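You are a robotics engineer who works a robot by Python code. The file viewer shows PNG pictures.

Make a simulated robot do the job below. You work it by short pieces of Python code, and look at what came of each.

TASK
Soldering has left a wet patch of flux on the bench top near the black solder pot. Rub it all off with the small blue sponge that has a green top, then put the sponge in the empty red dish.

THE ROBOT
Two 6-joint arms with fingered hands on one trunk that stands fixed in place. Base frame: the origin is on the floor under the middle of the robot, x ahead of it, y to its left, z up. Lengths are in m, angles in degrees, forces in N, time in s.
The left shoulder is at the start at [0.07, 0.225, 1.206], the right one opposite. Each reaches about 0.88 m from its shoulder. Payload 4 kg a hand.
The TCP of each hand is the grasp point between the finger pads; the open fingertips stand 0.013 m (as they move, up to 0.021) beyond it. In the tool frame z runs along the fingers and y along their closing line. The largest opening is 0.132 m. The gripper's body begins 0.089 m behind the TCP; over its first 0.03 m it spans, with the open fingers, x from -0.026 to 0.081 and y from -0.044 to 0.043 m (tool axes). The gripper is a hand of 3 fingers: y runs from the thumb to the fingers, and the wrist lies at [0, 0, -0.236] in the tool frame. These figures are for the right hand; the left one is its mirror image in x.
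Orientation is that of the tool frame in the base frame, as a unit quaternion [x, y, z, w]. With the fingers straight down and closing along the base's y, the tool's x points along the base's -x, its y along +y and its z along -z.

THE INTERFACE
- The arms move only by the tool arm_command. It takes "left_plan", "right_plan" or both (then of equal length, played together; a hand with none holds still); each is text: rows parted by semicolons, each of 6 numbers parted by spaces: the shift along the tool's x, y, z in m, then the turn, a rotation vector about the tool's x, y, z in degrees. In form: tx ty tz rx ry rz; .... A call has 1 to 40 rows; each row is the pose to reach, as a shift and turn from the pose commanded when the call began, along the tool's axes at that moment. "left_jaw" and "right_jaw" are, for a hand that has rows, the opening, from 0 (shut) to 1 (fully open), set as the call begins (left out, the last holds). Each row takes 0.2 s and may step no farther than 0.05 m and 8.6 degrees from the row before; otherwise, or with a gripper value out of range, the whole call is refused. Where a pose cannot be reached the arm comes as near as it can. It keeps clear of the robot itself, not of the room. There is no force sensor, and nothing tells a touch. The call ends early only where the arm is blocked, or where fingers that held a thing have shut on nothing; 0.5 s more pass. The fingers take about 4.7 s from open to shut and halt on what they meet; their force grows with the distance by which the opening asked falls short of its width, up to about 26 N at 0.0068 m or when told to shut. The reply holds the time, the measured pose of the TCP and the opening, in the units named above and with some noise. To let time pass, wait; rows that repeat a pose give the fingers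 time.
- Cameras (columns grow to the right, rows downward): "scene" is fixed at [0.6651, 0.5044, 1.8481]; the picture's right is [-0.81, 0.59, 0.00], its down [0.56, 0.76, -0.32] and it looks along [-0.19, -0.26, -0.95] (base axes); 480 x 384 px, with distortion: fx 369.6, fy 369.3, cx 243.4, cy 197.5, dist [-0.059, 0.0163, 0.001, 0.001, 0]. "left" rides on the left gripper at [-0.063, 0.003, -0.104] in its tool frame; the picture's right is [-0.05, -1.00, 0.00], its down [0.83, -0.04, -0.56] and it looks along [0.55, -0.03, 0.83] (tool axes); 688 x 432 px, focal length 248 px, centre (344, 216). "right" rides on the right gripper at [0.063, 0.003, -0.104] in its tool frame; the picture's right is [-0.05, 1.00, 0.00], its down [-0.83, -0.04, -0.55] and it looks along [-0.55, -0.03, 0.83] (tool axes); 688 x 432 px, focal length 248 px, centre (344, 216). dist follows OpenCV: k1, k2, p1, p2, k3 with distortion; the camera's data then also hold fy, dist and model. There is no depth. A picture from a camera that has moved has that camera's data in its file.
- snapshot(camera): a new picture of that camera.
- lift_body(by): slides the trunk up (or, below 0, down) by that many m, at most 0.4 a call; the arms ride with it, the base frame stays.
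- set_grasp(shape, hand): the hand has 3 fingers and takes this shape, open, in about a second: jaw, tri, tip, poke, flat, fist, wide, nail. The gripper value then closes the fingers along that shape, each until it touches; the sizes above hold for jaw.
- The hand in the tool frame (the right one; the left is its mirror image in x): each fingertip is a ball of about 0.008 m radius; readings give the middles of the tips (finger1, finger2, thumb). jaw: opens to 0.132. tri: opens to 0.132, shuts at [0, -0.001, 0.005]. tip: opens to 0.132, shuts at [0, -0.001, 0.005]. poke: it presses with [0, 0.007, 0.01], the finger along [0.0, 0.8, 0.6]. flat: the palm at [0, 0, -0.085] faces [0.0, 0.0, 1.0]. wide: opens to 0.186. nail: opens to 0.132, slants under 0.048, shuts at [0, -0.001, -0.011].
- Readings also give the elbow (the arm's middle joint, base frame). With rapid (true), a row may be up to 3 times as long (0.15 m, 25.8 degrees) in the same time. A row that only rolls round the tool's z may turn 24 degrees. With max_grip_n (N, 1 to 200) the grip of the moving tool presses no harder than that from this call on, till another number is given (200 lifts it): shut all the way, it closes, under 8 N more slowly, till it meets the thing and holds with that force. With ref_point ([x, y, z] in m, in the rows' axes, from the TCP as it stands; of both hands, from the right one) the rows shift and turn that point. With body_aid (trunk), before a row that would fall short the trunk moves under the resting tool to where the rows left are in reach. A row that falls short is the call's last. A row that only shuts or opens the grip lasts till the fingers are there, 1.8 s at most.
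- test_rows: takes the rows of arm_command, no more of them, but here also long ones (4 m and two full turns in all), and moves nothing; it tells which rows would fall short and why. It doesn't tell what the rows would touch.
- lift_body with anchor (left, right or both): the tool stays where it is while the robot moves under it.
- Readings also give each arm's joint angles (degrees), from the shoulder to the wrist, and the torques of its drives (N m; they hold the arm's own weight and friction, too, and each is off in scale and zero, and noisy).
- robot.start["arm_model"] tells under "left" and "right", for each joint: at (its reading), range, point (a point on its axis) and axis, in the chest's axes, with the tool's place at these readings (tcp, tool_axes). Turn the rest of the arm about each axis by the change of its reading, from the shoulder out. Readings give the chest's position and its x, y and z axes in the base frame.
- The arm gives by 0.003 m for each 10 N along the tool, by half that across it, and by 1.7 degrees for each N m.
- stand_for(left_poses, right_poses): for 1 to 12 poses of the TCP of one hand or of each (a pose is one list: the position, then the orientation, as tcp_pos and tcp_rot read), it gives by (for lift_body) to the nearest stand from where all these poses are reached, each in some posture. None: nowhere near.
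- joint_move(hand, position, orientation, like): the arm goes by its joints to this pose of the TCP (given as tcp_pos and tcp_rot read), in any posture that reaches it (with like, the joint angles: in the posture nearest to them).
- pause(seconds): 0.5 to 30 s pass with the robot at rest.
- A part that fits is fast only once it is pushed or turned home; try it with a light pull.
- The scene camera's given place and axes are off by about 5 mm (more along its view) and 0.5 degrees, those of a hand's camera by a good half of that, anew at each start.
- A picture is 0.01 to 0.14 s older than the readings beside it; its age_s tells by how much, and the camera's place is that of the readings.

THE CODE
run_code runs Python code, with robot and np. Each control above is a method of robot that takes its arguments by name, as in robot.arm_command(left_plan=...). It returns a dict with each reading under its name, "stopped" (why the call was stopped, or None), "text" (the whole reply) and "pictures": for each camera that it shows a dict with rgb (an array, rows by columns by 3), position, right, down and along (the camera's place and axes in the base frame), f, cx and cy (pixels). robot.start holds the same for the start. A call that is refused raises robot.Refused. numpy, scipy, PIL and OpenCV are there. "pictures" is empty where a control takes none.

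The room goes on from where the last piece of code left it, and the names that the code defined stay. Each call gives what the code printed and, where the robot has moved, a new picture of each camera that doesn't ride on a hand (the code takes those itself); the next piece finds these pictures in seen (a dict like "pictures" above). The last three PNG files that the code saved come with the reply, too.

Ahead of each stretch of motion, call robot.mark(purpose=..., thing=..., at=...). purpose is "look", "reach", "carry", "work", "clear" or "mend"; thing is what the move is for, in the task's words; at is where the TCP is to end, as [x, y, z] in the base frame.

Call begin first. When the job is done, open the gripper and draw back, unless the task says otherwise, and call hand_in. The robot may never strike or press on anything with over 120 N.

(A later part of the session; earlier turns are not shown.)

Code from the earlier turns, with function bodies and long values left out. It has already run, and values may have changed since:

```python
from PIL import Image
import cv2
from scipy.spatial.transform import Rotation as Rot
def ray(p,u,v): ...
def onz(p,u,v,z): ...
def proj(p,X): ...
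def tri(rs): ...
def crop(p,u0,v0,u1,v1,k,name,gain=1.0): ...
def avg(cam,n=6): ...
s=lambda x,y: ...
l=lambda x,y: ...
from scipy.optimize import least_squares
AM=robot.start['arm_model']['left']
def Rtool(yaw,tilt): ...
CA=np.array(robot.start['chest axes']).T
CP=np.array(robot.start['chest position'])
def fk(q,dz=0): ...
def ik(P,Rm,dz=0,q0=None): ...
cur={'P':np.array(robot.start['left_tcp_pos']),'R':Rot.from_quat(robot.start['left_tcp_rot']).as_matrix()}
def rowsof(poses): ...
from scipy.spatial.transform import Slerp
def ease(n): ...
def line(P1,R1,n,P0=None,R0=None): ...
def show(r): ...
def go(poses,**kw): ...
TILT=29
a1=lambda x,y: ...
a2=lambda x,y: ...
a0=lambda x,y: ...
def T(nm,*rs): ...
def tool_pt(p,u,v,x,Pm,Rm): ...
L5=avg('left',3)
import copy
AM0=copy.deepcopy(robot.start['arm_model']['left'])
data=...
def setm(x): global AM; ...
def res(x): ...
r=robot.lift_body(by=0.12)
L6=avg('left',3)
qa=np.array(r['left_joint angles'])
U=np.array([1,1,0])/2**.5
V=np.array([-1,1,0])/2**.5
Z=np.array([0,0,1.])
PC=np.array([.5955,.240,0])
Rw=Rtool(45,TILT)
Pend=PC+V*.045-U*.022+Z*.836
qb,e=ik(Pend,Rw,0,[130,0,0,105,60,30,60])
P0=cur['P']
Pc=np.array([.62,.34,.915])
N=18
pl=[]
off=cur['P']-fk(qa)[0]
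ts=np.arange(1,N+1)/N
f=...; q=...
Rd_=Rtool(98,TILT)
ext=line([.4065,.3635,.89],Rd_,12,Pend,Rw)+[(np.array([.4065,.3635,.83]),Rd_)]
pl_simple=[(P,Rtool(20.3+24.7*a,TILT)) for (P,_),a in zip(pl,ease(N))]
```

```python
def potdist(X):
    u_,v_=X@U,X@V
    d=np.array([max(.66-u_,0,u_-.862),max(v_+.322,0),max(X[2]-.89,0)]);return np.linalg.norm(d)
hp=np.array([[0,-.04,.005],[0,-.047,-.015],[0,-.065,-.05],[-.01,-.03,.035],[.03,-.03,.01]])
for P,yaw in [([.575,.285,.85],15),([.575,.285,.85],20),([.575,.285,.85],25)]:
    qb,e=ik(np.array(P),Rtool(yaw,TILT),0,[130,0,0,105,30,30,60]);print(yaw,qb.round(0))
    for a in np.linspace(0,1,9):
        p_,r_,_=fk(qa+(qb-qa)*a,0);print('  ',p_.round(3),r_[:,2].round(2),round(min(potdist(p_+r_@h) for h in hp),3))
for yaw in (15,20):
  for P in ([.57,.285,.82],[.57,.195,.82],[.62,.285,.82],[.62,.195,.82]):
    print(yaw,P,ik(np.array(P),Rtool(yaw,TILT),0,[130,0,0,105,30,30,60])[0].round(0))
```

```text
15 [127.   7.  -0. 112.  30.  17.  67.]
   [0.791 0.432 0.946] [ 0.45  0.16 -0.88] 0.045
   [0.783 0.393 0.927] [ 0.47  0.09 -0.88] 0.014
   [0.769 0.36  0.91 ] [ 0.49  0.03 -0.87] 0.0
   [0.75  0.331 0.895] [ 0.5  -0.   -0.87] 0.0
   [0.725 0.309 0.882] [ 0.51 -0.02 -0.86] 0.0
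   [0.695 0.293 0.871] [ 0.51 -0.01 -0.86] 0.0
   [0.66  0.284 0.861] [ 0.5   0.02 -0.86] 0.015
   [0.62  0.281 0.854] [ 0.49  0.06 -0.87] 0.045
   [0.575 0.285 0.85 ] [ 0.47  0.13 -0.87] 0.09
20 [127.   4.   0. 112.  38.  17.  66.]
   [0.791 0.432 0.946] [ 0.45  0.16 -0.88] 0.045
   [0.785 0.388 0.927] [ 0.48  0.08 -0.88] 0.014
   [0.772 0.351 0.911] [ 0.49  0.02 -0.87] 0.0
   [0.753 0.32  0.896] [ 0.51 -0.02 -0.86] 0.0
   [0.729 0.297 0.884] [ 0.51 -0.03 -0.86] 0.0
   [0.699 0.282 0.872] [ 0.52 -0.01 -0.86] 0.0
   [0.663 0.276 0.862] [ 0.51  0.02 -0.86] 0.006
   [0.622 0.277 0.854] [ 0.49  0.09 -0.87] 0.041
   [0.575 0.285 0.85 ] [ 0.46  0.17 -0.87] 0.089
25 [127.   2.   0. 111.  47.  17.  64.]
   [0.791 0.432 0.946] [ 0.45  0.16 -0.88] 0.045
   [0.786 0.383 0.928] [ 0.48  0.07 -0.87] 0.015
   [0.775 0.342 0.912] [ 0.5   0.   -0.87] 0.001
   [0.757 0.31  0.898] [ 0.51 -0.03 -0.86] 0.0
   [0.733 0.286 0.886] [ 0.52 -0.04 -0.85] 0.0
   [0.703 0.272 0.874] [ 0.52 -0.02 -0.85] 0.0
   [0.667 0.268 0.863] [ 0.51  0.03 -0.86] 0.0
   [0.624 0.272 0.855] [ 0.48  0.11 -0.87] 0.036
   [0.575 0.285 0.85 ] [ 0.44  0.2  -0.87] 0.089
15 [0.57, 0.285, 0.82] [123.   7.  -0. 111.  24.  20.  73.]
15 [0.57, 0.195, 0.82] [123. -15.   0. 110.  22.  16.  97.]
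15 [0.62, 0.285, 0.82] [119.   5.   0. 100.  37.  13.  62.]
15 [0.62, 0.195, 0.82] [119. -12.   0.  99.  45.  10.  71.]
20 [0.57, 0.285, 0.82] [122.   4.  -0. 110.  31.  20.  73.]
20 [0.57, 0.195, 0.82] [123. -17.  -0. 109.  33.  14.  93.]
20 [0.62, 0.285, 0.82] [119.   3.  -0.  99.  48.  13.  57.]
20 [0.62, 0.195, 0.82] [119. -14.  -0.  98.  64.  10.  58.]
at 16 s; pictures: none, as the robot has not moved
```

```python
for P in ([.575,.29,.92],[.575,.31,.90],[.575,.31,.92],[.575,.33,.90],[.575,.33,.92],[.59,.35,.90],[.56,.31,.91],[.575,.29,.94]):
  for yaw in (10,20):
    qb,e=ik(np.array(P),Rtool(yaw,TILT),0,[130,0,0,105,30,30,60])
    ds=[]
    for a in np.linspace(0,1,21):
        p_,r_,_=fk(qa+(qb-qa)*a,0);ds.append(min(potdist(p_+off*(1-a)+r_@h) for h in hp))
    print(P,yaw,qb.round(0),round(min(ds),3),fk((qa+qb)/2)[0].round(3))
```

```text
[0.575, 0.29, 0.92] 10 [140.  12.   0. 116.  51.  12.  37.] 0.019 [0.732 0.311 0.933]
[0.575, 0.29, 0.92] 20 [139.   6.   0. 116.  64.  14.  39.] 0.019 [0.741 0.289 0.937]
[0.575, 0.31, 0.9] 10 [137.  17.   0. 115.  46.  14.  37.] 0.008 [0.729 0.336 0.92 ]
[0.575, 0.31, 0.9] 20 [136.  11.  -0. 114.  56.  16.  41.] 0.007 [0.738 0.315 0.923]
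[0.575, 0.31, 0.92] 10 [140.  18.   0. 116.  57.  14.  26.] 0.025 [0.735 0.332 0.937]
[0.575, 0.31, 0.92] 20 [139.  12.  -0. 115.  65.  16.  32.] 0.026 [0.743 0.311 0.94 ]
[0.575, 0.33, 0.9] 10 [137.  23.   0. 114.  51.  15.  26.] 0.017 [0.731 0.355 0.924]
[0.575, 0.33, 0.9] 20 [136.  17.   0. 114.  59.  18.  34.] 0.014 [0.739 0.336 0.926]
[0.575, 0.33, 0.92] 10 [140.  23.   0. 115.  62.  15.  16.] 0.028 [0.737 0.353 0.942]
[0.575, 0.33, 0.92] 20 [139.  17.  -0. 115.  67.  17.  25.] 0.027 [0.745 0.334 0.943]
[0.59, 0.35, 0.9] 10 [136.  26.  -0. 110.  61.  14.  14.] 0.023 [0.74  0.369 0.93 ]
[0.59, 0.35, 0.9] 20 [135.  20.  -0. 110.  66.  17.  23.] 0.023 [0.748 0.352 0.932]
[0.56, 0.31, 0.91] 10 [140.  19.   0. 119.  47.  16.  34.] 0.017 [0.725 0.338 0.927]
[0.56, 0.31, 0.91] 20 [139.  13.  -0. 118.  56.  17.  41.] 0.016 [0.733 0.316 0.929]
[0.575, 0.29, 0.94] 10 [143.  12.  -0. 117.  64.  11.  24.] 0.028 [0.739 0.306 0.952]
[0.575, 0.29, 0.94] 20 [142.   6.  -0. 116.  75.  13.  27.] 0.029 [0.747 0.284 0.955]
at 16 s; pictures: none, as the robot has not moved
```

```python
from scipy.interpolate import CubicSpline, PchipInterpolator
def solve_q5(P,q5,Rd,q0):
    def f(q_):
        p_,r_,_=fk(q_,0);return np.r_[(p_-P)*1000,Rot.from_matrix(r_@Rd.T).as_rotvec(degrees=True)*.05,q_[2],(q_[4]-q5)]
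    return least_squares(f,q0).x
Rw=Rtool(30,TILT)
Pend=np.array([.555,.268,.838])
qb,e=ik(Pend,Rw,0,[130,0,0,105,60,30,60]);print(qb.round(1))
cands={}
for q5m in (-10,0,15):
    qm=solve_q5(np.array([.66,.35,.91]),q5m,Rtool(20,TILT),[129,24,0,93,q5m,-3,85])
    sp=PchipInterpolator([0,.5,1],[qa,qm,qb]);N=16
    for dr in (-4,-2,-1,0,1,2,4):
        pl=[];dm=1
        for a in ease(N):
            p_,r_,_=fk(sp(a),0);p_=p_+off*(1-a)
            r_=Rot.from_rotvec([dr*np.sin(np.pi*a),0,0],degrees=True).as_matrix()@Rot.from_matrix(r_).as_matrix()
            pl.append((p_,r_));dm=min(dm,min(potdist(p_+r_@h) for h in hp))
        pl[-1]=(Pend,Rw)
        ext=line([.4065,.3635,.89],Rd_,12,Pend,Rw)
        t=robot.test_rows(left_plan=rowsof(pl+ext))['text'].split('\n')[0]
        cands[q5m,dr]=pl
        print(q5m,dr,round(dm,3),t[:170])
```

```text
[125.8  -5.   -0.  112.9  47.9  18.3  75.3]
-10 -4 0.041 left hand would fall short: row 12, 13, 14, 15, 16, 17, 18, 19, 20, 21, 22, 23, 24, 25, 26, 27, 28 (row 12: joint 4 at its end (1 is at the shoulder); short by 0.011 m an
-10 -2 0.041 left hand would fall short: row 11, 12, 13, 14, 15, 16, 17, 18, 19, 20, 21, 22, 23, 24, 25, 26, 27, 28 (row 11: the arm can't take that pose from this posture; short by 0
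-10 -1 0.041 left hand would fall short: row 11, 12, 13, 14, 15, 16, 17, 18, 19, 20, 21, 22, 23, 24, 25, 26, 27, 28 (row 11: the arm can't take that pose from this posture; short by 0
-10 0 0.041 left hand would fall short: row 11, 12, 13, 14, 15, 16, 17, 18, 19, 20, 21, 22, 23 (row 11: the arm can't take that pose from this posture; short by 0.025 m and 3.0 degre
-10 1 0.041 left hand would fall short: row 10, 11, 12, 13 (row 10: the arm can't take that pose from this posture; short by 0.006 m and 0.0 degrees; another posture of the arm reach
-10 2 0.041 left hand would fall short: row 10 (row 10: the arm can't take that pose from this posture; short by 0.004 m and 0.0 degrees; another posture of the arm reaches the last 
-10 4 0.041 left hand would fall short: row 10, 11, 12, 13, 14, 15, 16, 17, 18, 19, 20, 21, 22, 23, 24, 25, 26, 27, 28 (row 10: the arm can't take that pose from this posture; short 
0 -4 0.041 left hand would fall short: row 11, 12, 13, 14, 15, 16, 17, 18, 19, 20, 21, 22, 23, 24, 25, 26, 27, 28 (row 11: joint 4 at its end (1 is at the shoulder); short by 0.015 
0 -2 0.041 left hand would fall short: row 11, 12, 13, 14, 15, 16, 17, 18, 19, 20, 21, 22, 23, 24, 25, 26, 27, 28 (row 11: joint 4 at its end (1 is at the shoulder); short by 0.024 
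0 -1 0.041 left hand would fall short: row 11, 12, 13, 14, 15, 16, 17, 18, 19, 20, 21, 22, 23, 24, 25, 26, 27, 28 (row 11: joint 4 at its end (1 is at the shoulder); short by 0.027 
0 0 0.041 left hand would fall short: row 9, 10, 11, 12, 13, 14, 15, 16, 17, 18, 19, 20, 21, 22, 23, 24, 25, 26, 27, 28 (row 9: the arm can't take that pose from this posture; shor
0 1 0.041 left hand would fall short: row 9, 10, 11, 12, 13, 14, 15, 16, 17, 18, 19, 20 (row 9: the arm can't take that pose from this posture; short by 0.028 m and 2.0 degrees; an
0 2 0.041 left hand would fall short: row 9, 10, 11, 12 (row 9: the arm can't take that pose from this posture; short by 0.029 m and 2.0 degrees; another posture of the arm reaches
0 4 0.041 left hand would fall short: row 8, 9, 10, 11, 12, 13, 14, 15, 16, 17, 18, 19, 20, 21, 22, 23, 24, 25, 26, 27, 28 (row 8: the arm can't take that pose from this posture; s
15 -4 0.039 left hand would fall short: row 9, 10, 11, 12, 13, 14, 15, 16, 17, 18, 19, 20, 21, 22, 23, 24, 25, 26, 27, 28 (row 9: joint 4 at its end (1 is at the shoulder); short by 
15 -2 0.039 left hand would fall short: row 7, 8, 9, 10, 11, 12, 13, 14, 15, 16, 17, 18, 19, 20, 21, 22, 23, 24, 25, 26, 27, 28 (row 7: the arm can't take that pose from this posture
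15 -1 0.039 left hand would fall short: row 7, 8, 9, 10, 11, 12, 13, 14, 15, 16, 17, 18, 19, 20, 21, 22, 23, 24, 25, 26, 27, 28 (row 7: the arm can't take that pose from this posture
15 0 0.039 left hand would fall short: row 7, 8, 9, 10, 11, 12, 13, 14, 15, 16, 17, 18, 19, 20, 21, 22, 23, 24, 25, 26, 27, 28 (row 7: the arm can't take that pose from this posture
15 1 0.039 left hand would fall short: row 7, 8, 9, 10, 11, 12 (row 7: the arm can't take that pose from this posture; short by 0.027 m and 1.0 degrees; another posture of the arm r
15 2 0.039 left hand would fall short: row 7 (row 7: the arm can't take that pose from this posture; short by 0.027 m and 1.0 degrees; another posture of the arm reaches the last po
15 4 0.039 left hand would fall short: row 7, 8, 9, 10, 11, 12, 13, 14, 15, 16, 17, 18, 19, 20, 21, 22, 23, 24, 25, 26, 27, 28 (row 7: the arm can't take that pose from this posture
at 16 s; pictures: scene
```

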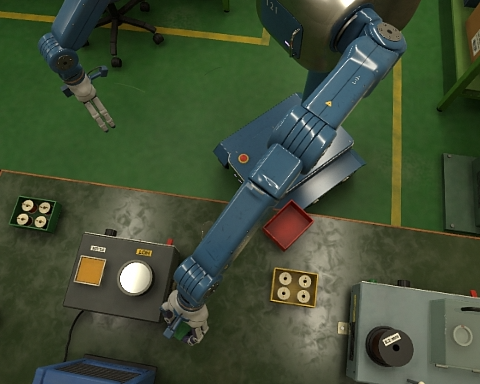

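```python
Pm_=np.array([.685,.365,.925])
qm=solve_q5(Pm_,-12,Rtool(20,TILT),[127,22,0,83,-12,-16,95]);Rm_=fk(qm)[1]
print(qm.round(1),Rot.from_matrix(Rm_@cur['R'].T).as_rotvec(degrees=True).round(1))
pl=line(Pm_,Rm_,6)
print(robot.test_rows(left_plan=rowsof(pl))['text'])
for Pend,yaw in [([.56,.27,.86],20),([.56,.27,.86],30),([.56,.27,.87],25)]:
    qb,e=ik(np.array(Pend),Rtool(yaw,TILT),0,[130,0,0,105,30,30,60]);print(yaw,qb.round(0))
    for a in np.linspace(0,1,7):
        p_,r_,_=fk(qm+(qb-qm)*a,0);print('  ',p_.round(3),r_[:,2].round(2),round(min(potdist(p_+r_@h) for h in hp),3))
```

```text
[127.7  21.8   0.   84.2 -12.  -16.4  98. ] [-9.4  1.5 -4.9]
every row is in reach
left fingertips at the last pose, as now bent (base frame): [[0.69, 0.393, 0.922], [0.67, 0.387, 0.911], [0.693, 0.342, 0.924]]
20 [130.   1.   0. 116.  35.  17.  73.]
   [0.685 0.365 0.925] [ 0.44 -0.02 -0.9 ] 0.056
   [0.676 0.326 0.914] [ 0.46 -0.05 -0.89] 0.033
   [0.662 0.296 0.902] [ 0.47 -0.05 -0.88] 0.021
   [0.643 0.276 0.89 ] [ 0.48 -0.04 -0.88] 0.021
   [0.62  0.265 0.878] [ 0.48  0.01 -0.88] 0.041
   [0.592 0.263 0.868] [ 0.47  0.08 -0.88] 0.068
   [0.56 0.27 0.86] [ 0.46  0.17 -0.87] 0.101
30 [129.  -5.  -0. 114.  54.  16.  68.]
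   [0.685 0.365 0.925] [ 0.44 -0.02 -0.9 ] 0.056
   [0.679 0.32  0.916] [ 0.46 -0.05 -0.89] 0.027
   [0.667 0.287 0.905] [ 0.47 -0.06 -0.88] 0.011
   [0.649 0.265 0.893] [ 0.48 -0.03 -0.88] 0.01
   [0.626 0.256 0.88 ] [ 0.48  0.03 -0.88] 0.033
   [0.596 0.258 0.869] [ 0.46  0.13 -0.88] 0.061
   [0.56 0.27 0.86] [ 0.42  0.24 -0.87] 0.099
25 [131.  -2.  -0. 115.  46.  16.  69.]
   [0.685 0.365 0.925] [ 0.44 -0.02 -0.9 ] 0.056
   [0.677 0.322 0.917] [ 0.46 -0.05 -0.89] 0.029
   [0.664 0.29  0.908] [ 0.47 -0.06 -0.88] 0.015
   [0.646 0.269 0.898] [ 0.48 -0.04 -0.88] 0.015
   [0.623 0.259 0.887] [ 0.48  0.02 -0.88] 0.037
   [0.594 0.259 0.877] [ 0.47  0.1  -0.88] 0.065
   [0.56 0.27 0.87] [ 0.44  0.2  -0.87] 0.099
at 16 s; pictures: scene
```

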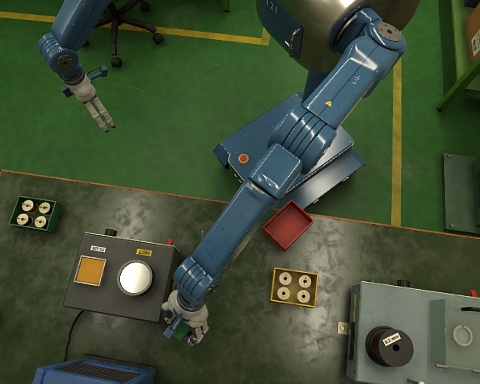

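```python
Pm_=np.array([.675,.372,.93])
qm=solve_q5(Pm_,-12,Rtool(20,TILT),[127,22,0,83,-12,-16,95]);Rm_=fk(qm)[1]
pl=line(Pm_,Rm_,6)
t=robot.test_rows(left_plan=rowsof(pl))['text'];print(t,qm.round(0))
Rw=Rtool(15,TILT);Pend=np.array([.565,.29,.865])
qb,e=ik(Pend,Rw,0,[130,0,0,105,30,30,60])
def clear(q0,q1): return min(potdist(fk(q0+(q1-q0)*a)[0]+fk(q0+(q1-q0)*a)[1]@h) for a in np.linspace(0,1,15) for h in hp)
print(qb.round(0),clear(qm,qb))
if 'every row' in t and clear(qm,qb)>.03:
    robot.mark(purpose='carry',thing='small blue sponge with a green top',at=list(map(float,Pend)))
    r=go(pl)
    c=clear(np.array(r['left_joint angles']),qb);print(c)
    if r['stopped'] is None and c>.025:
        qb[2]=0
        r=robot.joint_move(hand='left',position=list(map(float,Pend)),orientation=list(map(float,Rot.from_matrix(Rw).as_quat())),like=list(map(float,qb)))
        cur['P'],cur['R']=Pend.copy(),Rw;show(r)
        L7=avg('left',3)
        Image.fromarray(L7['rgb']).resize((1376,864),Image.LANCZOS).save('l1.png')
```

```text
every row is in reach
left fingertips at the last pose, as now bent (base frame): [[0.681, 0.4, 0.926], [0.66, 0.393, 0.915], [0.683, 0.349, 0.93]] [130.  24.  -0.  86. -12. -17.  95.]
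[131.   9.  -0. 115.  33.  18.  63.] 0.03639387140649619
stopped None t 17.6
  left_tcp_pos [0.6751, 0.3718, 0.9286]
  left_tcp_rot [-0.143, 0.964, -0.057, 0.219]
  left_width 0.0305
  left_fingertips [[-0.0121, 0.0246, 0.0045], [0.0113, 0.0254, 0.0065], [0.0002, -0.0258, 0.0047]]
  left_joint angles [129.4, 25.3, 0.0, 86.8, -10.1, -15.7, 92.6]
  left_joint torques [17.34, -3.99, -0.93, -4.97, 0.24, 0.29, -0.01]
  chest position [0.0232, 0.0003, 1.2062]
  cmd [0.675 0.372 0.93 ] rot err [-0.26 -0.14 -0.44]
0.03964671523976682
Traceback (most recent call last):
  File "code22", line 16, in <module>
    r=robot.joint_move(hand='left',position=list(map(float,Pend)),orientation=list(map(float,Rot.from_matrix(Rw).as_quat())),like=list(map(float,qb)))
Refused: it found no way there; nothing moved
at 18 s; pictures: scene
```

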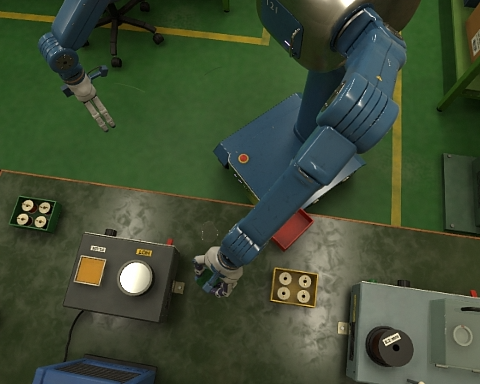

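```python
qn=np.array(r['left_joint angles'])
done=False
for Pend in ([.565,.29,.885],[.565,.29,.91],[.565,.30,.93]):
    Pend=np.array(Pend)
    qb,e=ik(Pend,Rw,0,[130,0,0,105,30,30,60]);qb[2]=0
    print(Pend,qb.round(0),clear(qn,qb))
    try:
        robot.mark(purpose='carry',thing='small blue sponge with a green top',at=list(map(float,Pend)))
        r=robot.joint_move(hand='left',position=list(map(float,Pend)),orientation=list(map(float,Rot.from_matrix(Rw).as_quat())),like=list(map(float,qb)))
        cur['P'],cur['R']=Pend.copy(),Rw;show(r);done=True;break
    except robot.Refused as ex: print(ex)
L7=avg('left',3)
Image.fromarray(L7['rgb']).resize((1376,864),Image.LANCZOS).save('l1.png')
```

```text
[0.565 0.29  0.885] [134.   9.   0. 117.  38.  16.  57.] 0.036529933116307645
it found no way there; nothing moved
[0.565 0.29  0.91 ] [138.  10.   0. 118.  48.  15.  47.] 0.034892026087095684
it found no way there; nothing moved
[0.565 0.3   0.93 ] [142.  13.   0. 118.  60.  15.  32.] 0.042131368134761
it found no way there; nothing moved
at 18 s; pictures: scene, l1.png
```

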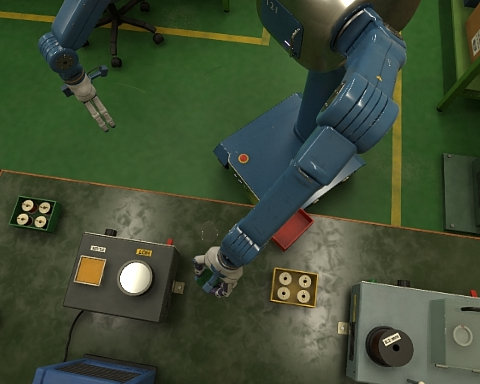

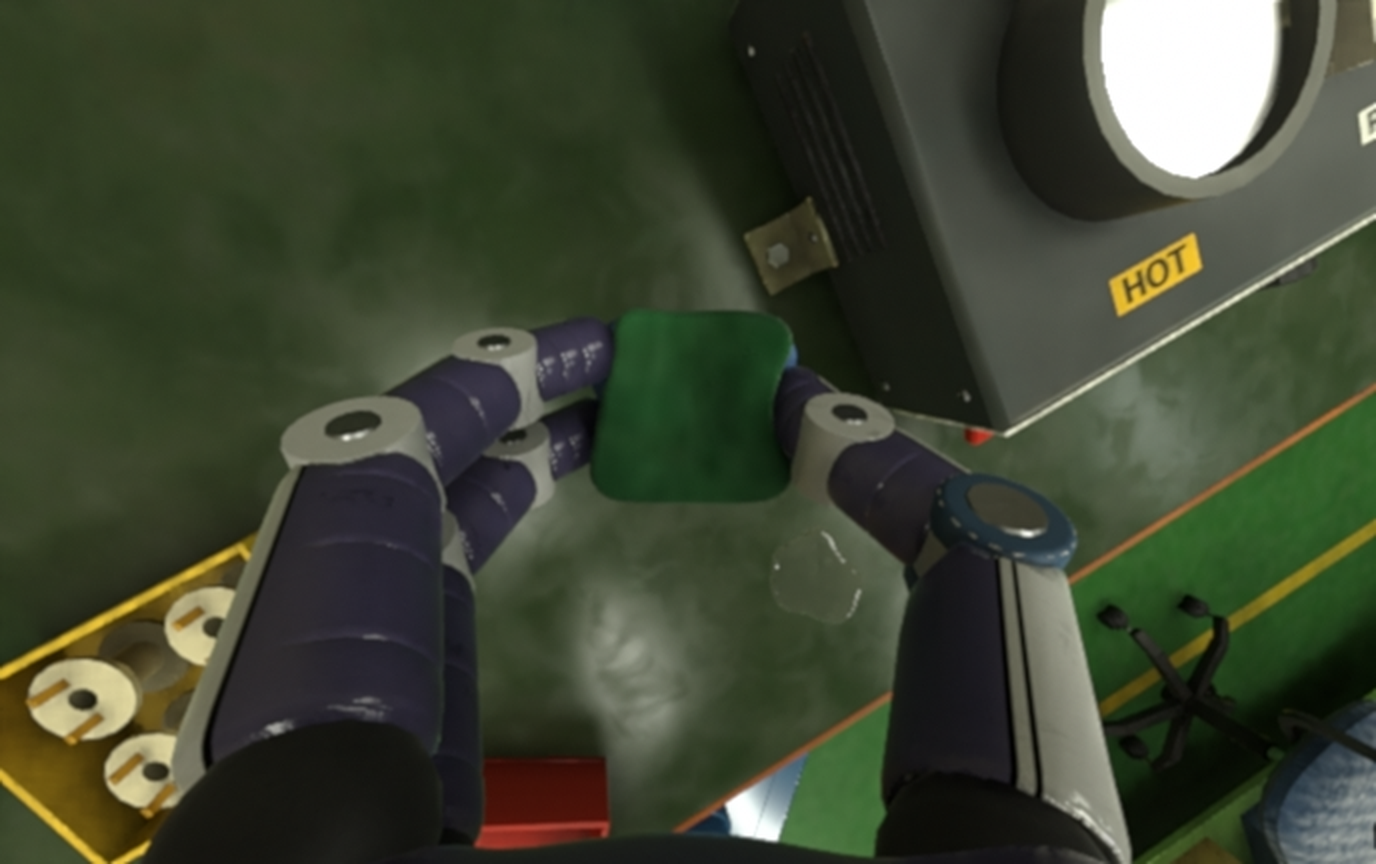

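```python
data=[([128.9,0,0,66.5,-.1,-61.3,90.1],[.0225,-.0002,1.2051],[0.6589,0.2243,1.017],[-0.001,1,0.001,0]),
([136.3,20.7,0,82.3,-34.4,-25.4,117.7],[.0227,-.0002,1.2051],[0.7026,0.3986,1.0189],[-0.154,0.956,0.035,0.246]),
([135.9,20.5,0,81.4,-33.5,-25.7,117.0],[.0205,-.0003,1.0862],[0.7034,0.4006,0.901],[-0.156,0.956,0.037,0.246]),
([108.0,16.6,0,43.1,-10.5,-34.8,100.2],[.021,-.0003,1.0862],[0.7908,0.4274,0.8232],[-0.17,0.954,0.041,0.245]),
([108.8,16.7,0,44.5,-11.2,-34.2,100.8],[.0241,.0009,1.2048],[0.7905,0.4267,0.9424],[-0.171,0.954,0.041,0.244]),
([129.4,25.3,0,86.8,-10.1,-15.7,92.6],[.0232,.0003,1.2062],[0.6751,0.3718,0.9286],[-0.143,0.964,-0.057,0.219])]
def setm(x):
    global AM
    AM=copy.deepcopy(AM0)
    for i in (4,5,6): AM['point'][i]=list(np.array(AM0['point'][i])+[x[0],0,x[1]])
    AM['tcp']=list(np.array(AM0['tcp'])+[x[0],0,x[1]])
    AM['at'][5]+=x[2]; AM['at'][3]+=x[3]; AM['at'][0]+=x[4];AM['at'][1]+=x[5]
    AM['point'][3]=list(np.array(AM0['point'][3])+[x[6],0,x[7]])
    AM['axis'][4]=list(Rot.from_euler('y',x[8],degrees=True).apply(AM0['axis'][4]))
def res(x):
    setm(x);o=[]
    for q,ch,P,Q in data:
        p_,r_,_=fk(q,0);o+=list((p_+ch-CP-P)*1000)+list(Rot.from_matrix(r_@Rot.from_quat(Q).as_matrix().T).as_rotvec(degrees=True)*5)
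    return np.r_[o,np.array(x)*[20,20,.3,.3,.3,.3,50,50,.3]]
print(res(np.zeros(9))[:36].reshape(6,6).round(1))
f=least_squares(res,np.zeros(9));print(f.x.round(4));print(res(f.x)[:36].reshape(6,6).round(1))
```

```text
[[-20.1   0.8  11.   -0.1  -5.5  -0.3]
 [-19.8   0.2  13.2   0.7  -4.7   0.4]
 [-19.6  -1.4  13.3  -0.1  -5.3  -0.6]
 [-18.8  -0.3  14.5  -0.   -5.1   0.1]
 [-17.7   1.5  14.8   0.4  -5.6   0.2]
 [-19.7   0.4  13.7  -0.3  -5.6   0.3]]
[ 0.023  -0.0144  1.7935  0.5899 -0.1599  0.2148  0.0116 -0.0064  0.8735]
[[-0.5 -0.4  0.9  0.6 -0.3 -1.1]
 [ 0.7  0.3  1.   1.7  0.3  0.3]
 [ 0.8 -1.2  1.1  0.8 -0.3 -0.7]
 [-1.   0.4 -0.6 -1.  -0.1 -0.7]
 [ 0.3  2.3 -0.3 -0.5 -0.6 -0.6]
 [-1.4  0.3 -2.2 -1.1 -0.7 -1.6]]
at 18 s; pictures: none, as the robot has not moved
```

```python
AM=copy.deepcopy(AM0)
CA0=np.array(robot.start['chest axes']).T;CP0=np.array(robot.start['chest position'])
def setm(x):
    global CA,CP
    CA=Rot.from_rotvec(x[3:6],degrees=True).as_matrix()@CA0;CP=CP0+x[:3]
def res(x):
    setm(x);o=[]
    for q,ch,P,Q in data:
        p_,r_,_=fk(q,0);o+=list((p_+(np.array([-.002,0,-.12]) if ch[2]<1.1 else 0)-P)*1000)+list(Rot.from_matrix(r_@Rot.from_quat(Q).as_matrix().T).as_rotvec(degrees=True)*5)
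    return np.array(o)
f=least_squares(res,np.zeros(6));print(f.x.round(4));print(res(f.x).reshape(6,6).round(1))
qc,e=ik(cur['P'],cur['R'],0,qn);print(qc.round(1),qn)
Rw=Rtool(20,TILT);Pend=np.array([.562,.28,.84])
qb,e=ik(Pend,Rw,0,[130,0,0,105,30,30,60]);print(qb.round(1))
cands={}
for q5m in (-10,0):
    qm=solve_q5(np.array([.63,.335,.90]),q5m,Rtool(15,TILT),[129,24,0,100,q5m,3,85]);print(qm.round(1))
    sp=PchipInterpolator([0,.5,1],[qc,qm,qb]);N=12
    for dr in (-2,-1,-.5,0,.5,1,2):
        pl=[];dm=1
        for a in ease(N):
            p_,r_,_=fk(sp(a),0)
            r_=Rot.from_rotvec([dr*np.sin(np.pi*a),0,0],degrees=True).as_matrix()@Rot.from_matrix(r_).as_matrix()
            pl.append((p_,r_));dm=min(dm,min(potdist(p_+r_@h) for h in hp))
        pl[-1]=(Pend,Rw)
        ext=line([.4065,.3635,.89],Rd_,14,Pend,Rw)
        t=robot.test_rows(left_plan=rowsof(pl+ext))['text'].split('\n')[0]
        cands[q5m,dr]=pl
        print(q5m,dr,round(dm,3),t[:200])
    print([round(sp(a)[5],1) for a in ease(N)])
```

```text
[ 2.380e-02  1.000e-04 -4.000e-04 -3.370e-02  1.044e+00  1.200e-03]
[[ 0.4  0.9 -0.7 -0.3 -0.3 -0.3]
 [ 0.5  0.2  0.6  0.6  0.5  0.4]
 [ 0.9 -1.2 -0.5 -0.3 -0.1 -0.6]
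 [-0.2 -0.2 -0.9 -0.2  0.1  0.1]
 [-0.1  0.4  0.9  0.2 -0.4  0.2]
 [-1.5 -0.1  0.5 -0.5 -0.4  0.3]]
[129.3  24.9  -0.   86.4 -11.3 -16.1  94.4] [129.4  25.3   0.   86.8 -10.1 -15.7  92.6]
[124.4   4.3   0.  115.   27.4  22.1  77.7]
[131.1  26.8  -0.  100.7 -10.   -1.8  87. ]
-10 -2 0.064 left hand would fall short: row 7, 8, 9, 10, 11, 12, 13, 14, 15, 16, 17, 18, 19, 20, 21, 22, 23, 24, 25, 26 (row 7: the arm can't take that pose from this posture; short by 0.006 m and 0.0 degrees; an
-10 -1 0.064 left hand would fall short: row 7, 8, 9, 10, 11, 12, 13, 14, 15, 16, 17, 18, 19, 20, 21, 22, 23, 24, 25, 26 (row 7: the arm can't take that pose from this posture; short by 0.007 m and 0.0 degrees; an
-10 -0.5 0.064 left hand would fall short: row 7, 8, 9, 10, 11, 12, 13, 14, 15, 16, 17, 18, 19, 20, 21, 22, 23, 24, 25, 26 (row 7: the arm can't take that pose from this posture; short by 0.007 m and 0.0 degrees; an
-10 0 0.064 left hand would fall short: row 7, 8, 9, 10, 11, 12, 13, 14, 15, 16, 17, 18, 19, 20, 21, 22, 23 (row 7: the arm can't take that pose from this posture; short by 0.009 m and 0.0 degrees; another postur
-10 0.5 0.064 left hand would fall short: row 7, 8, 9, 10, 11, 12, 13, 14, 15, 16, 17, 18, 19 (row 7: the arm can't take that pose from this posture; short by 0.009 m and 0.0 degrees; another posture of the arm rea
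-10 1 0.064 left hand would fall short: row 7, 8, 9, 10, 11, 12, 13, 14, 15 (row 7: the arm can't take that pose from this posture; short by 0.009 m and 0.0 degrees; another posture of the arm reaches the last po
-10 2 0.064 every row is in reach
[np.float64(-15.7), np.float64(-14.7), np.float64(-12.8), np.float64(-10.0), np.float64(-6.3), np.float64(-1.8), np.float64(3.2), np.float64(8.8), np.float64(14.0), np.float64(18.3), np.float64(21.2), np.float64(22.1)]
[131.3  27.3  -0.  104.9   0.    7.7  75.9]
0 -2 0.065 left hand would fall short: row 5, 6, 7, 8, 9, 10, 11, 12, 13, 14, 15, 16, 17, 18, 19, 20, 21, 22, 23, 24, 25, 26 (row 5: the arm can't take that pose from this posture; short by 0.004 m and 0.0 degre
0 -1 0.065 left hand would fall short: row 5, 6, 7, 8, 9, 10, 11, 12, 13, 14, 15, 16, 17, 18, 19, 20, 21, 22, 23, 24, 25, 26 (row 5: the arm can't take that pose from this posture; short by 0.005 m and 1.0 degre
0 -0.5 0.065 left hand would fall short: row 5, 6, 7, 8, 9, 10, 11, 12, 13, 14, 15, 16, 17, 18, 19, 20, 21, 22, 23, 24, 25, 26 (row 5: the arm can't take that pose from this posture; short by 0.005 m and 1.0 degre
0 0 0.065 left hand would fall short: row 5, 6, 7, 8, 9, 10, 11, 12, 13, 14, 15, 16, 17, 18, 19, 20, 21, 22, 23, 24, 25, 26 (row 5: the arm can't take that pose from this posture; short by 0.005 m and 1.0 degre
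0 0.5 0.065 left hand would fall short: row 5, 6, 7, 8, 9, 10, 11, 12, 13, 14, 15, 16, 17, 18 (row 5: the arm can't take that pose from this posture; short by 0.005 m and 1.0 degrees; another posture of the arm r
0 1 0.065 left hand would fall short: row 5, 6, 7, 8, 9 (row 5: the arm can't take that pose from this posture; short by 0.006 m and 1.0 degrees; another posture of the arm reaches the last pose; with body_aid 
0 2 0.066 left hand would fall short: row 5 (row 5: the arm can't take that pose from this posture; short by 0.005 m and 1.0 degrees; another posture of the arm reaches the last pose; with body_aid the robot lo
[np.float64(-15.1), np.float64(-12.3), np.float64(-8.1), np.float64(-2.8), np.float64(2.6), np.float64(7.7), np.float64(12.2), np.float64(16.0), np.float64(18.8), np.float64(20.7), np.float64(21.8), np.float64(22.1)]
at 18 s; pictures: scene
```

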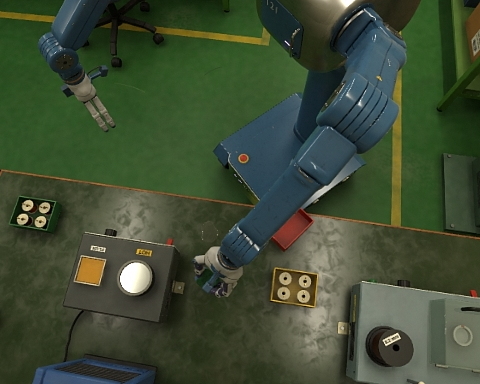

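```python
def trace(pl,q,dz=0,pr=True):
    out=[]
    for P,Rm in pl:
        q,e=ik(np.array(P),Rm,dz,q);out.append(q)
        if pr: print('  ',np.round(P,3),q.round(0),round(e,2),round(min(potdist(np.array(P)+Rm@h) for h in hp),3))
    return np.array(out)
for yaw in (-45,-60):
    Rw=Rtool(yaw,TILT);Pend=np.array([.59,.28,.835])
    pl=line(Pend,Rw,14);print(yaw)
    Q=trace(pl,qc)
    for P in ([.555,.24,.82],[.595,.20,.82],[.635,.24,.82],[.595,.28,.82]): print('   w',P,ik(np.array(P),Rw,0,Q[-1])[0].round(0))
    for tl in (29,20,12):
        ext=line([.4065,.3635,.885],Rtool(-82,tl),10,Pend,Rw)+[(np.array([.4065,.3635,.83]),Rtool(-82,tl))]
        Q2=trace(ext,Q[-1],pr=False);print(' dish',tl,Q2[-2].round(0),Q2[-1].round(0),Q2[:,5].round(0))
        print(robot.test_rows(left_plan=rowsof(pl+ext))['text'].split('\n')[0])
```

```text
-45
   [0.674 0.371 0.929] [129.  25.  -0.  87. -11. -16.  93.] 0.0 0.068
   [0.671 0.367 0.925] [129.  25.  -0.  88.  -9. -15.  89.] 0.0 0.067
   [0.666 0.362 0.92 ] [129.  26.   0.  89.  -5. -14.  81.] 0.0 0.066
   [0.659 0.355 0.912] [129.  26.   0.  91.   1. -12.  70.] 0.0 0.066
   [0.651 0.346 0.903] [129.  27.  -0.  92.  10. -11.  55.] 0.0 0.066
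   [0.642 0.336 0.893] [128.  27.  -0.  94.  22. -10.  37.] 0.0 0.066
   [0.633 0.326 0.883] [127.  27.   0.  95.  34. -11.  19.] 0.0 0.067
   [0.623 0.316 0.872] [126.  27.  -0.  96.  43. -12.   3.] 0.0 0.07
   [0.614 0.306 0.862] [125.  27.   0.  97.  50. -13. -10.] 0.0 0.077
   [0.606 0.297 0.853] [124.  27.  -0.  97.  54. -14. -20.] 0.0 0.086
   [0.599 0.29  0.845] [123.  27.   0.  97.  56. -15. -27.] 0.0 0.095
   [0.594 0.285 0.84 ] [122.  26.  -0.  97.  57. -16. -31.] 0.0 0.101
   [0.591 0.281 0.836] [121.  26.   0.  98.  58. -17. -34.] 0.0 0.106
   [0.59  0.28  0.835] [121.  26.  -0.  98.  58. -17. -35.] 0.0 0.107
   w [0.555, 0.24, 0.82] [121.  22.   0. 106.  95. -16. -68.]
   w [0.595, 0.2, 0.82] [118.  11.  -0.  99.  90. -19. -53.]
   w [0.635, 0.24, 0.82] [114.  15.  -0.  88.  64. -21. -29.]
   w [0.595, 0.28, 0.82] [118.  25.  -0.  95.  62. -18. -38.]
 dish 29 [161.  90.   0. 109. -67. -64.  15.] [154.  94.   0. 108. -71. -56.  12.] [-17. -17. -17. -18. -21. -29. -42. -59. -62. -64. -56.]
left hand would fall short: row 24 (row 24: the arm can't take that pose from this posture; short by 0.004 m and 1.0 degrees; another posture of the arm reaches the last pose; with body_aid the robot looks for a place from which the rows are in reach)
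 dish 20 [164.  90.  -0. 115. -79. -66.  28.] [164. 104.  -0. 113. -92. -70.  26.] [-17. -16. -16. -16. -20. -27. -38. -58. -65. -66. -70.]
every row is in reach
 dish 12 [163.  86.  -0. 120. -86. -65.  36.] [141.  65.   0. 117. -75. -37.  33.] [-16. -16. -15. -15. -18. -25. -34. -45. -57. -65. -37.]
every row is in reach
-60
   [0.674 0.371 0.929] [129.  25.  -0.  87. -10. -16.  93.] 0.0 0.068
   [0.671 0.367 0.925] [129.  25.  -0.  88.  -8. -15.  87.] 0.0 0.067
   [0.666 0.362 0.92 ] [129.  26.  -0.  89.  -2. -14.  77.] 0.0 0.066
   [0.659 0.355 0.912] [129.  27.   0.  90.   6. -13.  63.] 0.0 0.066
   [0.651 0.346 0.903] [128.  28.   0.  91.  16. -13.  45.] 0.0 0.066
   [0.642 0.336 0.893] [127.  28.  -0.  92.  25. -14.  28.] 0.0 0.067
   [0.633 0.326 0.883] [126.  29.  -0.  92.  32. -16.  13.] 0.0 0.07
   [0.623 0.316 0.872] [125.  29.   0.  92.  36. -18.   0.] 0.0 0.075
   [0.614 0.306 0.862] [123.  28.  -0.  92.  38. -21.  -9.] 0.0 0.084
   [0.606 0.297 0.853] [122.  28.   0.  92.  39. -23. -17.] 0.0 0.094
   [0.599 0.29  0.845] [120.  27.   0.  91.  40. -25. -23.] 0.0 0.104
   [0.594 0.285 0.84 ] [119.  27.  -0.  91.  40. -26. -27.] 0.0 0.111
   [0.591 0.281 0.836] [119.  26.   0.  90.  40. -27. -29.] 0.0 0.116
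   [0.59  0.28  0.835] [119.  26.  -0.  90.  40. -27. -30.] 0.0 0.118
   w [0.555, 0.24, 0.82] [119.  23.  -0. 100.  59. -21. -47.]
   w [0.595, 0.2, 0.82] [116.  13.  -0.  93.  63. -25. -41.]
   w [0.635, 0.24, 0.82] [112.  16.   0.  80.  47. -31. -27.]
   w [0.595, 0.28, 0.82] [116.  25.  -0.  88.  43. -28. -32.]
 dish 29 [161.  90.   0. 109. -67. -64.  15.] [154.  94.   0. 108. -71. -56.  12.] [-27. -27. -26. -26. -27. -31. -41. -59. -63. -64. -56.]
left hand would fall short: row 24 (row 24: the arm can't take that pose from this posture; short by 0.004 m and 0.0 degrees; another posture of the arm reaches the last pose; with body_aid the robot looks for a place from which the rows are in reach)
 dish 20 [164.  90.  -0. 115. -79. -66.  28.] [164. 104.  -0. 113. -92. -70.  26.] [-27. -26. -25. -24. -24. -29. -37. -53. -65. -66. -70.]
every row is in reach
 dish 12 [163.  86.  -0. 120. -86. -65.  36.] [141.  65.   0. 117. -75. -37.  33.] [-27. -25. -24. -22. -23. -27. -34. -45. -56. -65. -37.]
every row is in reach
at 18 s; pictures: scene
```

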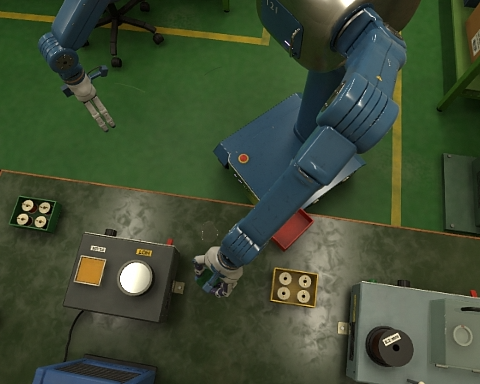

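```python
A=np.array([np.cos(np.radians(30)),np.sin(np.radians(30)),0]);B=np.array([.5,-np.cos(np.radians(30)),0])
out=np.array([onz(L7,u/2,v/2,.80) for u,v in [(815,529),(835,540),(848,565),(860,590),(855,615),(835,624),(800,614),(775,598),(770,572),(785,540)]])
print(np.c_[(out-PC)@A,(out-PC)@B].round(3),out.mean(0))
Rw=Rtool(-60,28)
ZW=.821
W=lambda a,b,z=None:PC+A*a+B*b+Z*(ZW if z is None else z)
Pend=W(.04,-.02);P0=cur['P'];Pc=Pend+Z*.07
N=16;sl=Slerp([0,1],Rot.from_matrix([cur['R'],Rw]))
er=np.r_[ease(N-2),1,1]
pl=[((1-a)**2*P0+2*a*(1-a)*Pc+a*a*Pend,sl(min(b,1)).as_matrix()) for a,b in zip(ease(N),er)]
hp=np.array([[0,-.04,.005],[0,-.047,-.015],[0,-.065,-.05],[-.01,-.03,.035],[.03,-.03,.01],[-.022,.035,.008],[-.023,.048,-.015],[-.025,.06,-.05],[-.08,0,-.1],[-.01,.03,.035]])
Q=trace(pl,qc)
t=robot.test_rows(left_plan=rowsof(pl))['text'];print(t)
if 'every row' in t and Q[:,5].max()<-8:
    robot.mark(purpose='carry',thing='small blue sponge with a green top',at=list(map(float,Pend)))
    r=go(pl)
    L8=avg('left',3)
    Image.fromarray(L8['rgb']).resize((1376,864),Image.LANCZOS).save('l1.png')
```

```text
[[ 0.028  0.002]
 [ 0.018  0.013]
 [-0.     0.018]
 [-0.018  0.023]
 [-0.033  0.018]
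 [-0.035  0.004]
 [-0.021 -0.016]
 [-0.006 -0.028]
 [ 0.01  -0.028]
 [ 0.027 -0.016]] [0.592303   0.23920414 0.8       ]
   [0.674 0.37  0.929] [129.  25.  -0.  87. -10. -16.  93.] 0.0 0.068
   [0.671 0.365 0.927] [129.  25.  -0.  88.  -8. -15.  87.] 0.0 0.066
   [0.666 0.357 0.923] [130.  25.  -0.  89.  -3. -14.  78.] 0.0 0.063
   [0.66  0.346 0.918] [130.  26.   0.  91.   5. -14.  65.] 0.0 0.059
   [0.653 0.335 0.911] [129.  26.   0.  92.  15. -14.  48.] 0.0 0.057
   [0.646 0.323 0.903] [128.  26.   0.  92.  24. -15.  32.] 0.0 0.055
   [0.64  0.311 0.894] [127.  26.  -0.  92.  31. -17.  17.] 0.0 0.055
   [0.634 0.301 0.883] [125.  25.  -0.  91.  35. -19.   5.] 0.0 0.059
   [0.629 0.293 0.872] [123.  25.   0.  90.  37. -22.  -4.] 0.0 0.062
   [0.625 0.286 0.861] [121.  24.   0.  88.  38. -25. -12.] 0.0 0.056
   [0.623 0.282 0.851] [119.  23.   0.  86.  38. -28. -17.] 0.0 0.052
   [0.621 0.279 0.841] [117.  23.   0.  84.  39. -29. -21.] 0.0 0.05
   [0.621 0.278 0.833] [115.  22.  -0.  83.  39. -31. -24.] 0.0 0.048
   [0.62  0.277 0.826] [114.  22.  -0.  82.  40. -31. -25.] 0.0 0.048
   [0.62  0.277 0.822] [113.  22.  -0.  81.  40. -31. -26.] 0.0 0.048
   [0.62  0.277 0.821] [113.  22.  -0.  81.  40. -31. -26.] 0.0 0.048
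every row is in reach
left fingertips at the last pose, as now bent (base frame): [[0.647, 0.28, 0.822], [0.638, 0.298, 0.81], [0.598, 0.264, 0.816]]
stopped None t 21.0
  left_tcp_pos [0.6194, 0.2784, 0.8219]
  left_tcp_rot [0.486, 0.839, -0.122, 0.211]
  left_width 0.0307
  left_fingertips [[-0.0122, 0.0244, 0.0052], [0.0113, 0.0254, 0.0065], [-0.0003, -0.0266, 0.0045]]
  left_joint angles [113.3, 22.1, 0.0, 81.5, 40.9, -31.1, -26.8]
  left_joint torques [16.04, -2.13, -0.44, -2.88, 0.35, 0.1, 0.01]
  chest position [0.0229, 0.0001, 1.2063]
  cmd [0.6201 0.2773 0.821 ] rot err [-0.18 -0.13 -0.16]
at 21 s; pictures: scene, l1.png
```

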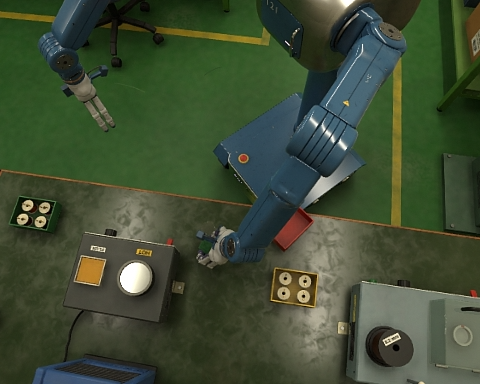

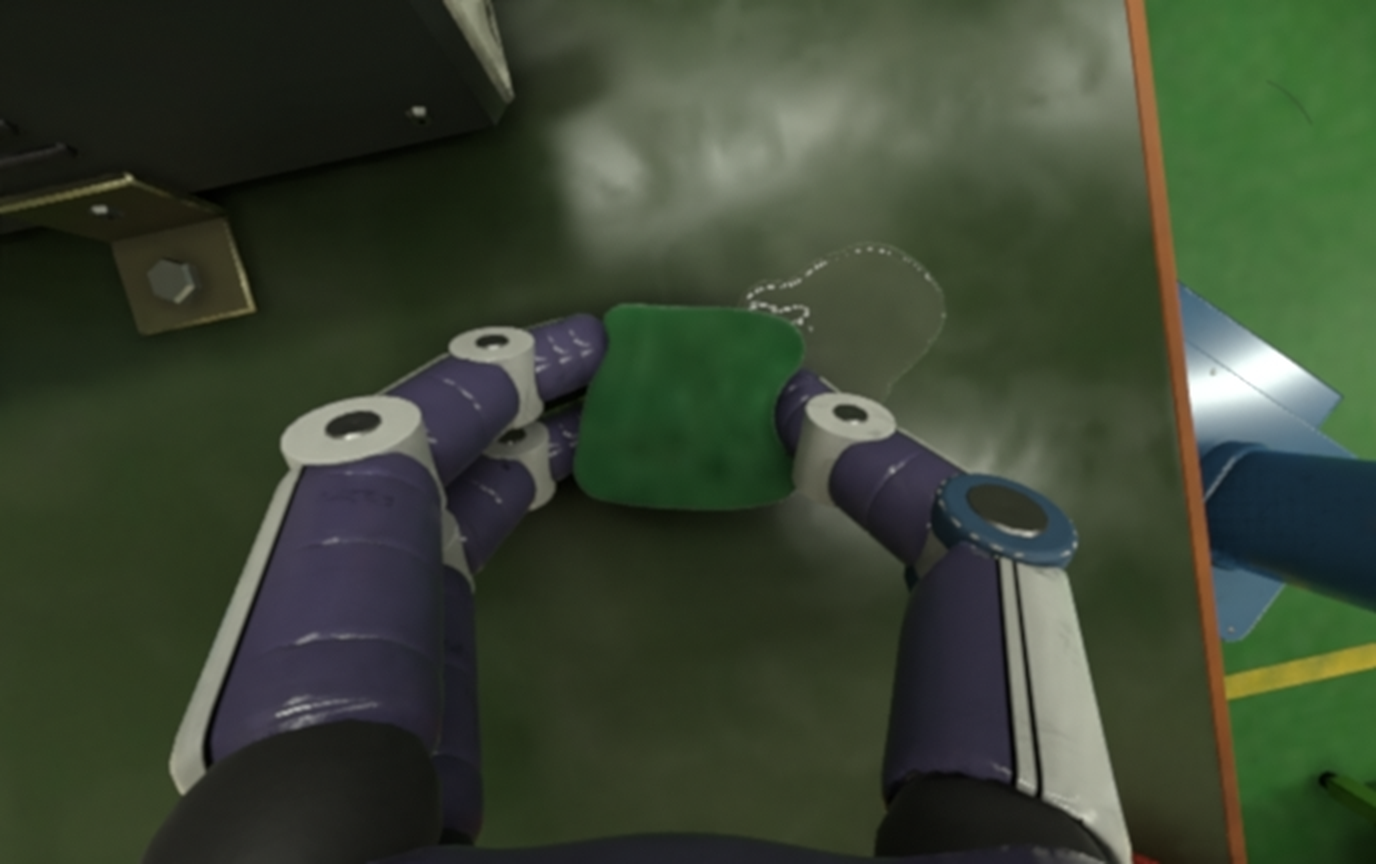

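```python
def strokes(pts,n=6,z=None):
    pl=[]
    for (a0_,b0_),(a1_,b1_) in zip(pts[:-1],pts[1:]):
        for k,e_ in enumerate(ease(n)):
            pl.append((W(a0_+(a1_-a0_)*e_,b0_+(b1_-b0_)*(k+1)/n,z),Rw))
    return pl
pl=strokes([(.04,-.02),(-.042,-.018),(.04,-.008),(-.048,.002),(.032,.011),(-.048,.018)])
t=robot.test_rows(left_plan=rowsof(pl))['text'];print(t,min(potdist(P+Rm@h) for P,Rm in pl for h in hp))
if 'every row' in t:
    robot.mark(purpose='work',thing='wet patch of flux',at=list(map(float,pl[-1][0])))
    r=go(pl)
    L9=avg('left',3)
    Image.fromarray(L9['rgb']).resize((1376,864),Image.LANCZOS).save('l1.png')
```

```text
every row is in reach
left fingertips at the last pose, as now bent (base frame): [[0.591, 0.203, 0.821], [0.58, 0.221, 0.809], [0.54, 0.186, 0.816]] 0.024264065716284793
stopped None t 27.5
  left_tcp_pos [0.5626, 0.2014, 0.8207]
  left_tcp_rot [0.486, 0.84, -0.119, 0.211]
  left_width 0.0317
  left_fingertips [[-0.0122, 0.0244, 0.0052], [0.0124, 0.0257, 0.0056], [-0.0003, -0.0266, 0.0045]]
  left_joint angles [119.0, 14.5, 0.0, 100.9, 70.2, -21.4, -50.8]
  left_joint torques [14.99, -1.72, -0.98, -1.12, 0.21, -0.29, -0.04]
  chest position [0.0231, 0.0005, 1.2062]
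  cmd [0.5629 0.2004 0.821 ] rot err [ 0.12 -0.27 -0.03]
at 27 s; pictures: scene, l1.png
```

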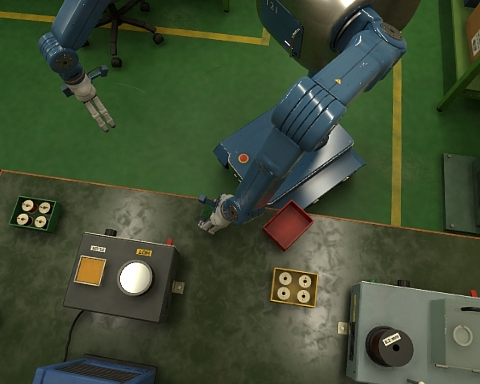

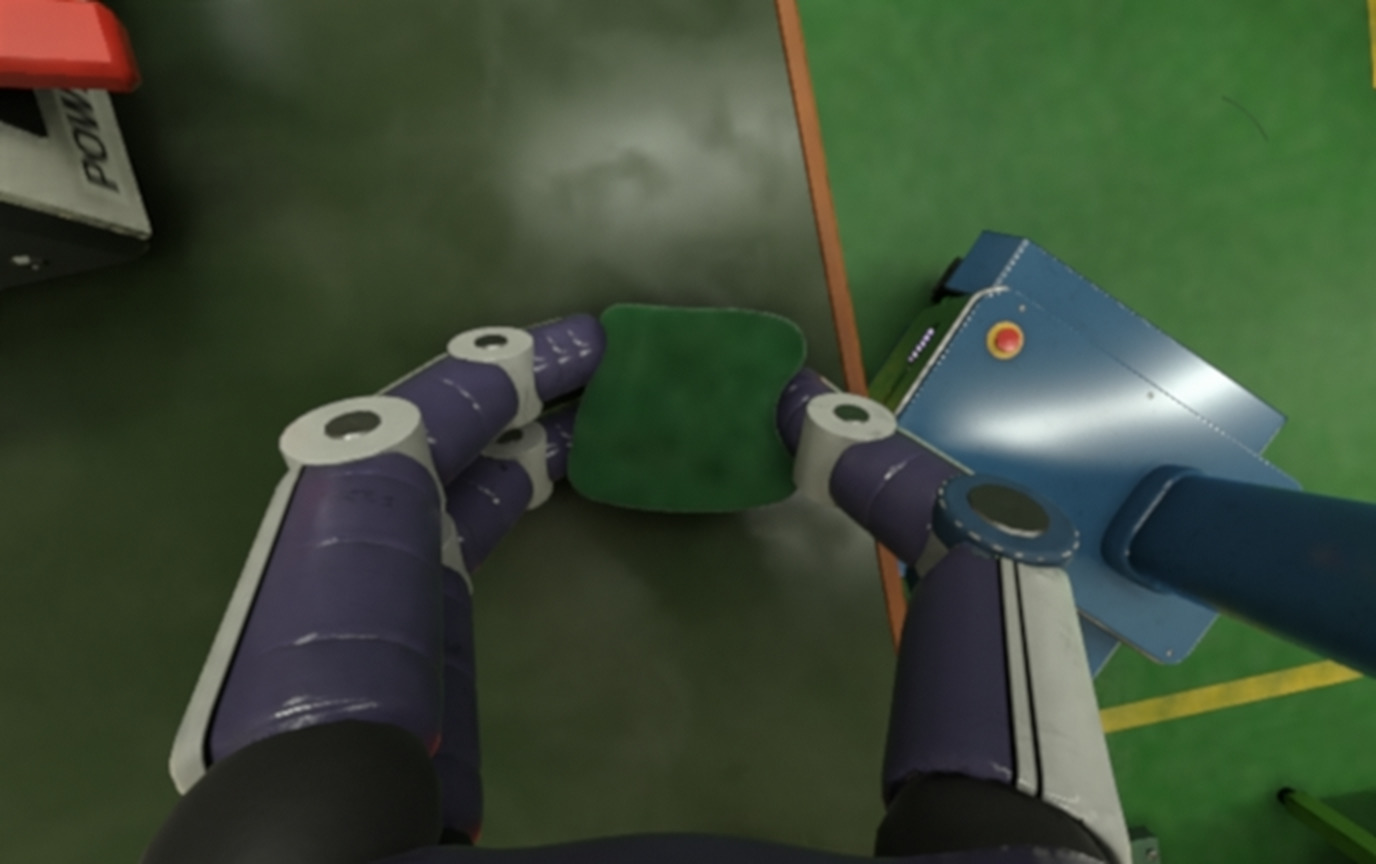

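```python
pl=strokes([(-.048,.018),(.03,.016),(-.046,.004),(.038,-.01),(-.036,-.024)])
for k,e_ in enumerate(ease(5)):
    pl.append((W(-.036+.036*e_,-.024-.042*e_**1.3),Rw))
t=robot.test_rows(left_plan=rowsof(pl))['text'];print(t,min(potdist(P+Rm@h) for P,Rm in pl for h in hp))
def rect(p,name,half=.09,k=5000,c=PC,gain=1.5):
    n=int(2*half*k);g=(np.arange(n)-n/2)/k
    aa,bb=np.meshgrid(-g,-g)
    X=c+aa.reshape(-1,1)*A+bb.reshape(-1,1)*B+Z*.8
    uv=proj(p,X).reshape(n,n,2).astype(np.float32)
    im=cv2.remap(np.clip(p['rgb']*gain,0,255).astype(np.uint8),uv[...,0]-.5,uv[...,1]-.5,cv2.INTER_CUBIC)
    for o in out:
        cv2.circle(im,(int(n/2-(o-c)@A*k),int(n/2-(o-c)@B*k)),2,(255,0,0),-1)
    Image.fromarray(im).save(name)
if 'every row' in t:
    robot.mark(purpose='work',thing='wet patch of flux',at=list(map(float,pl[-1][0])))
    r=go(pl)
    L10=avg('left',6)
    Image.fromarray(L10['rgb']).resize((1376,864),Image.LANCZOS).save('l1.png')
    rect(L10,'l2.png');rect(L8,'l3.png')
```

```text
every row is in reach
left fingertips at the last pose, as now bent (base frame): [[0.591, 0.3, 0.821], [0.581, 0.318, 0.809], [0.54, 0.283, 0.816]] 0.022214158940968124
stopped None t 33.7
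  left_tcp_pos [0.5636, 0.2978, 0.8204]
  left_tcp_rot [0.486, 0.839, -0.123, 0.212]
  left_width 0.031
  left_fingertips [[-0.0122, 0.0244, 0.0052], [0.0128, 0.0243, 0.0057], [-0.0003, -0.0266, 0.0045]]
  left_joint angles [119.0, 31.0, 0.0, 93.9, 37.8, -24.1, -33.4]
  left_joint torques [14.44, -3.26, -0.18, -2.79, 0.16, 0.17, 0.01]
  chest position [0.0228, 0.0001, 1.2062]
  cmd [0.5625 0.2972 0.821 ] rot err [-0.33 -0.17 -0.17]
at 34 s; pictures: scene, l1.png, l2.png, l3.png
```

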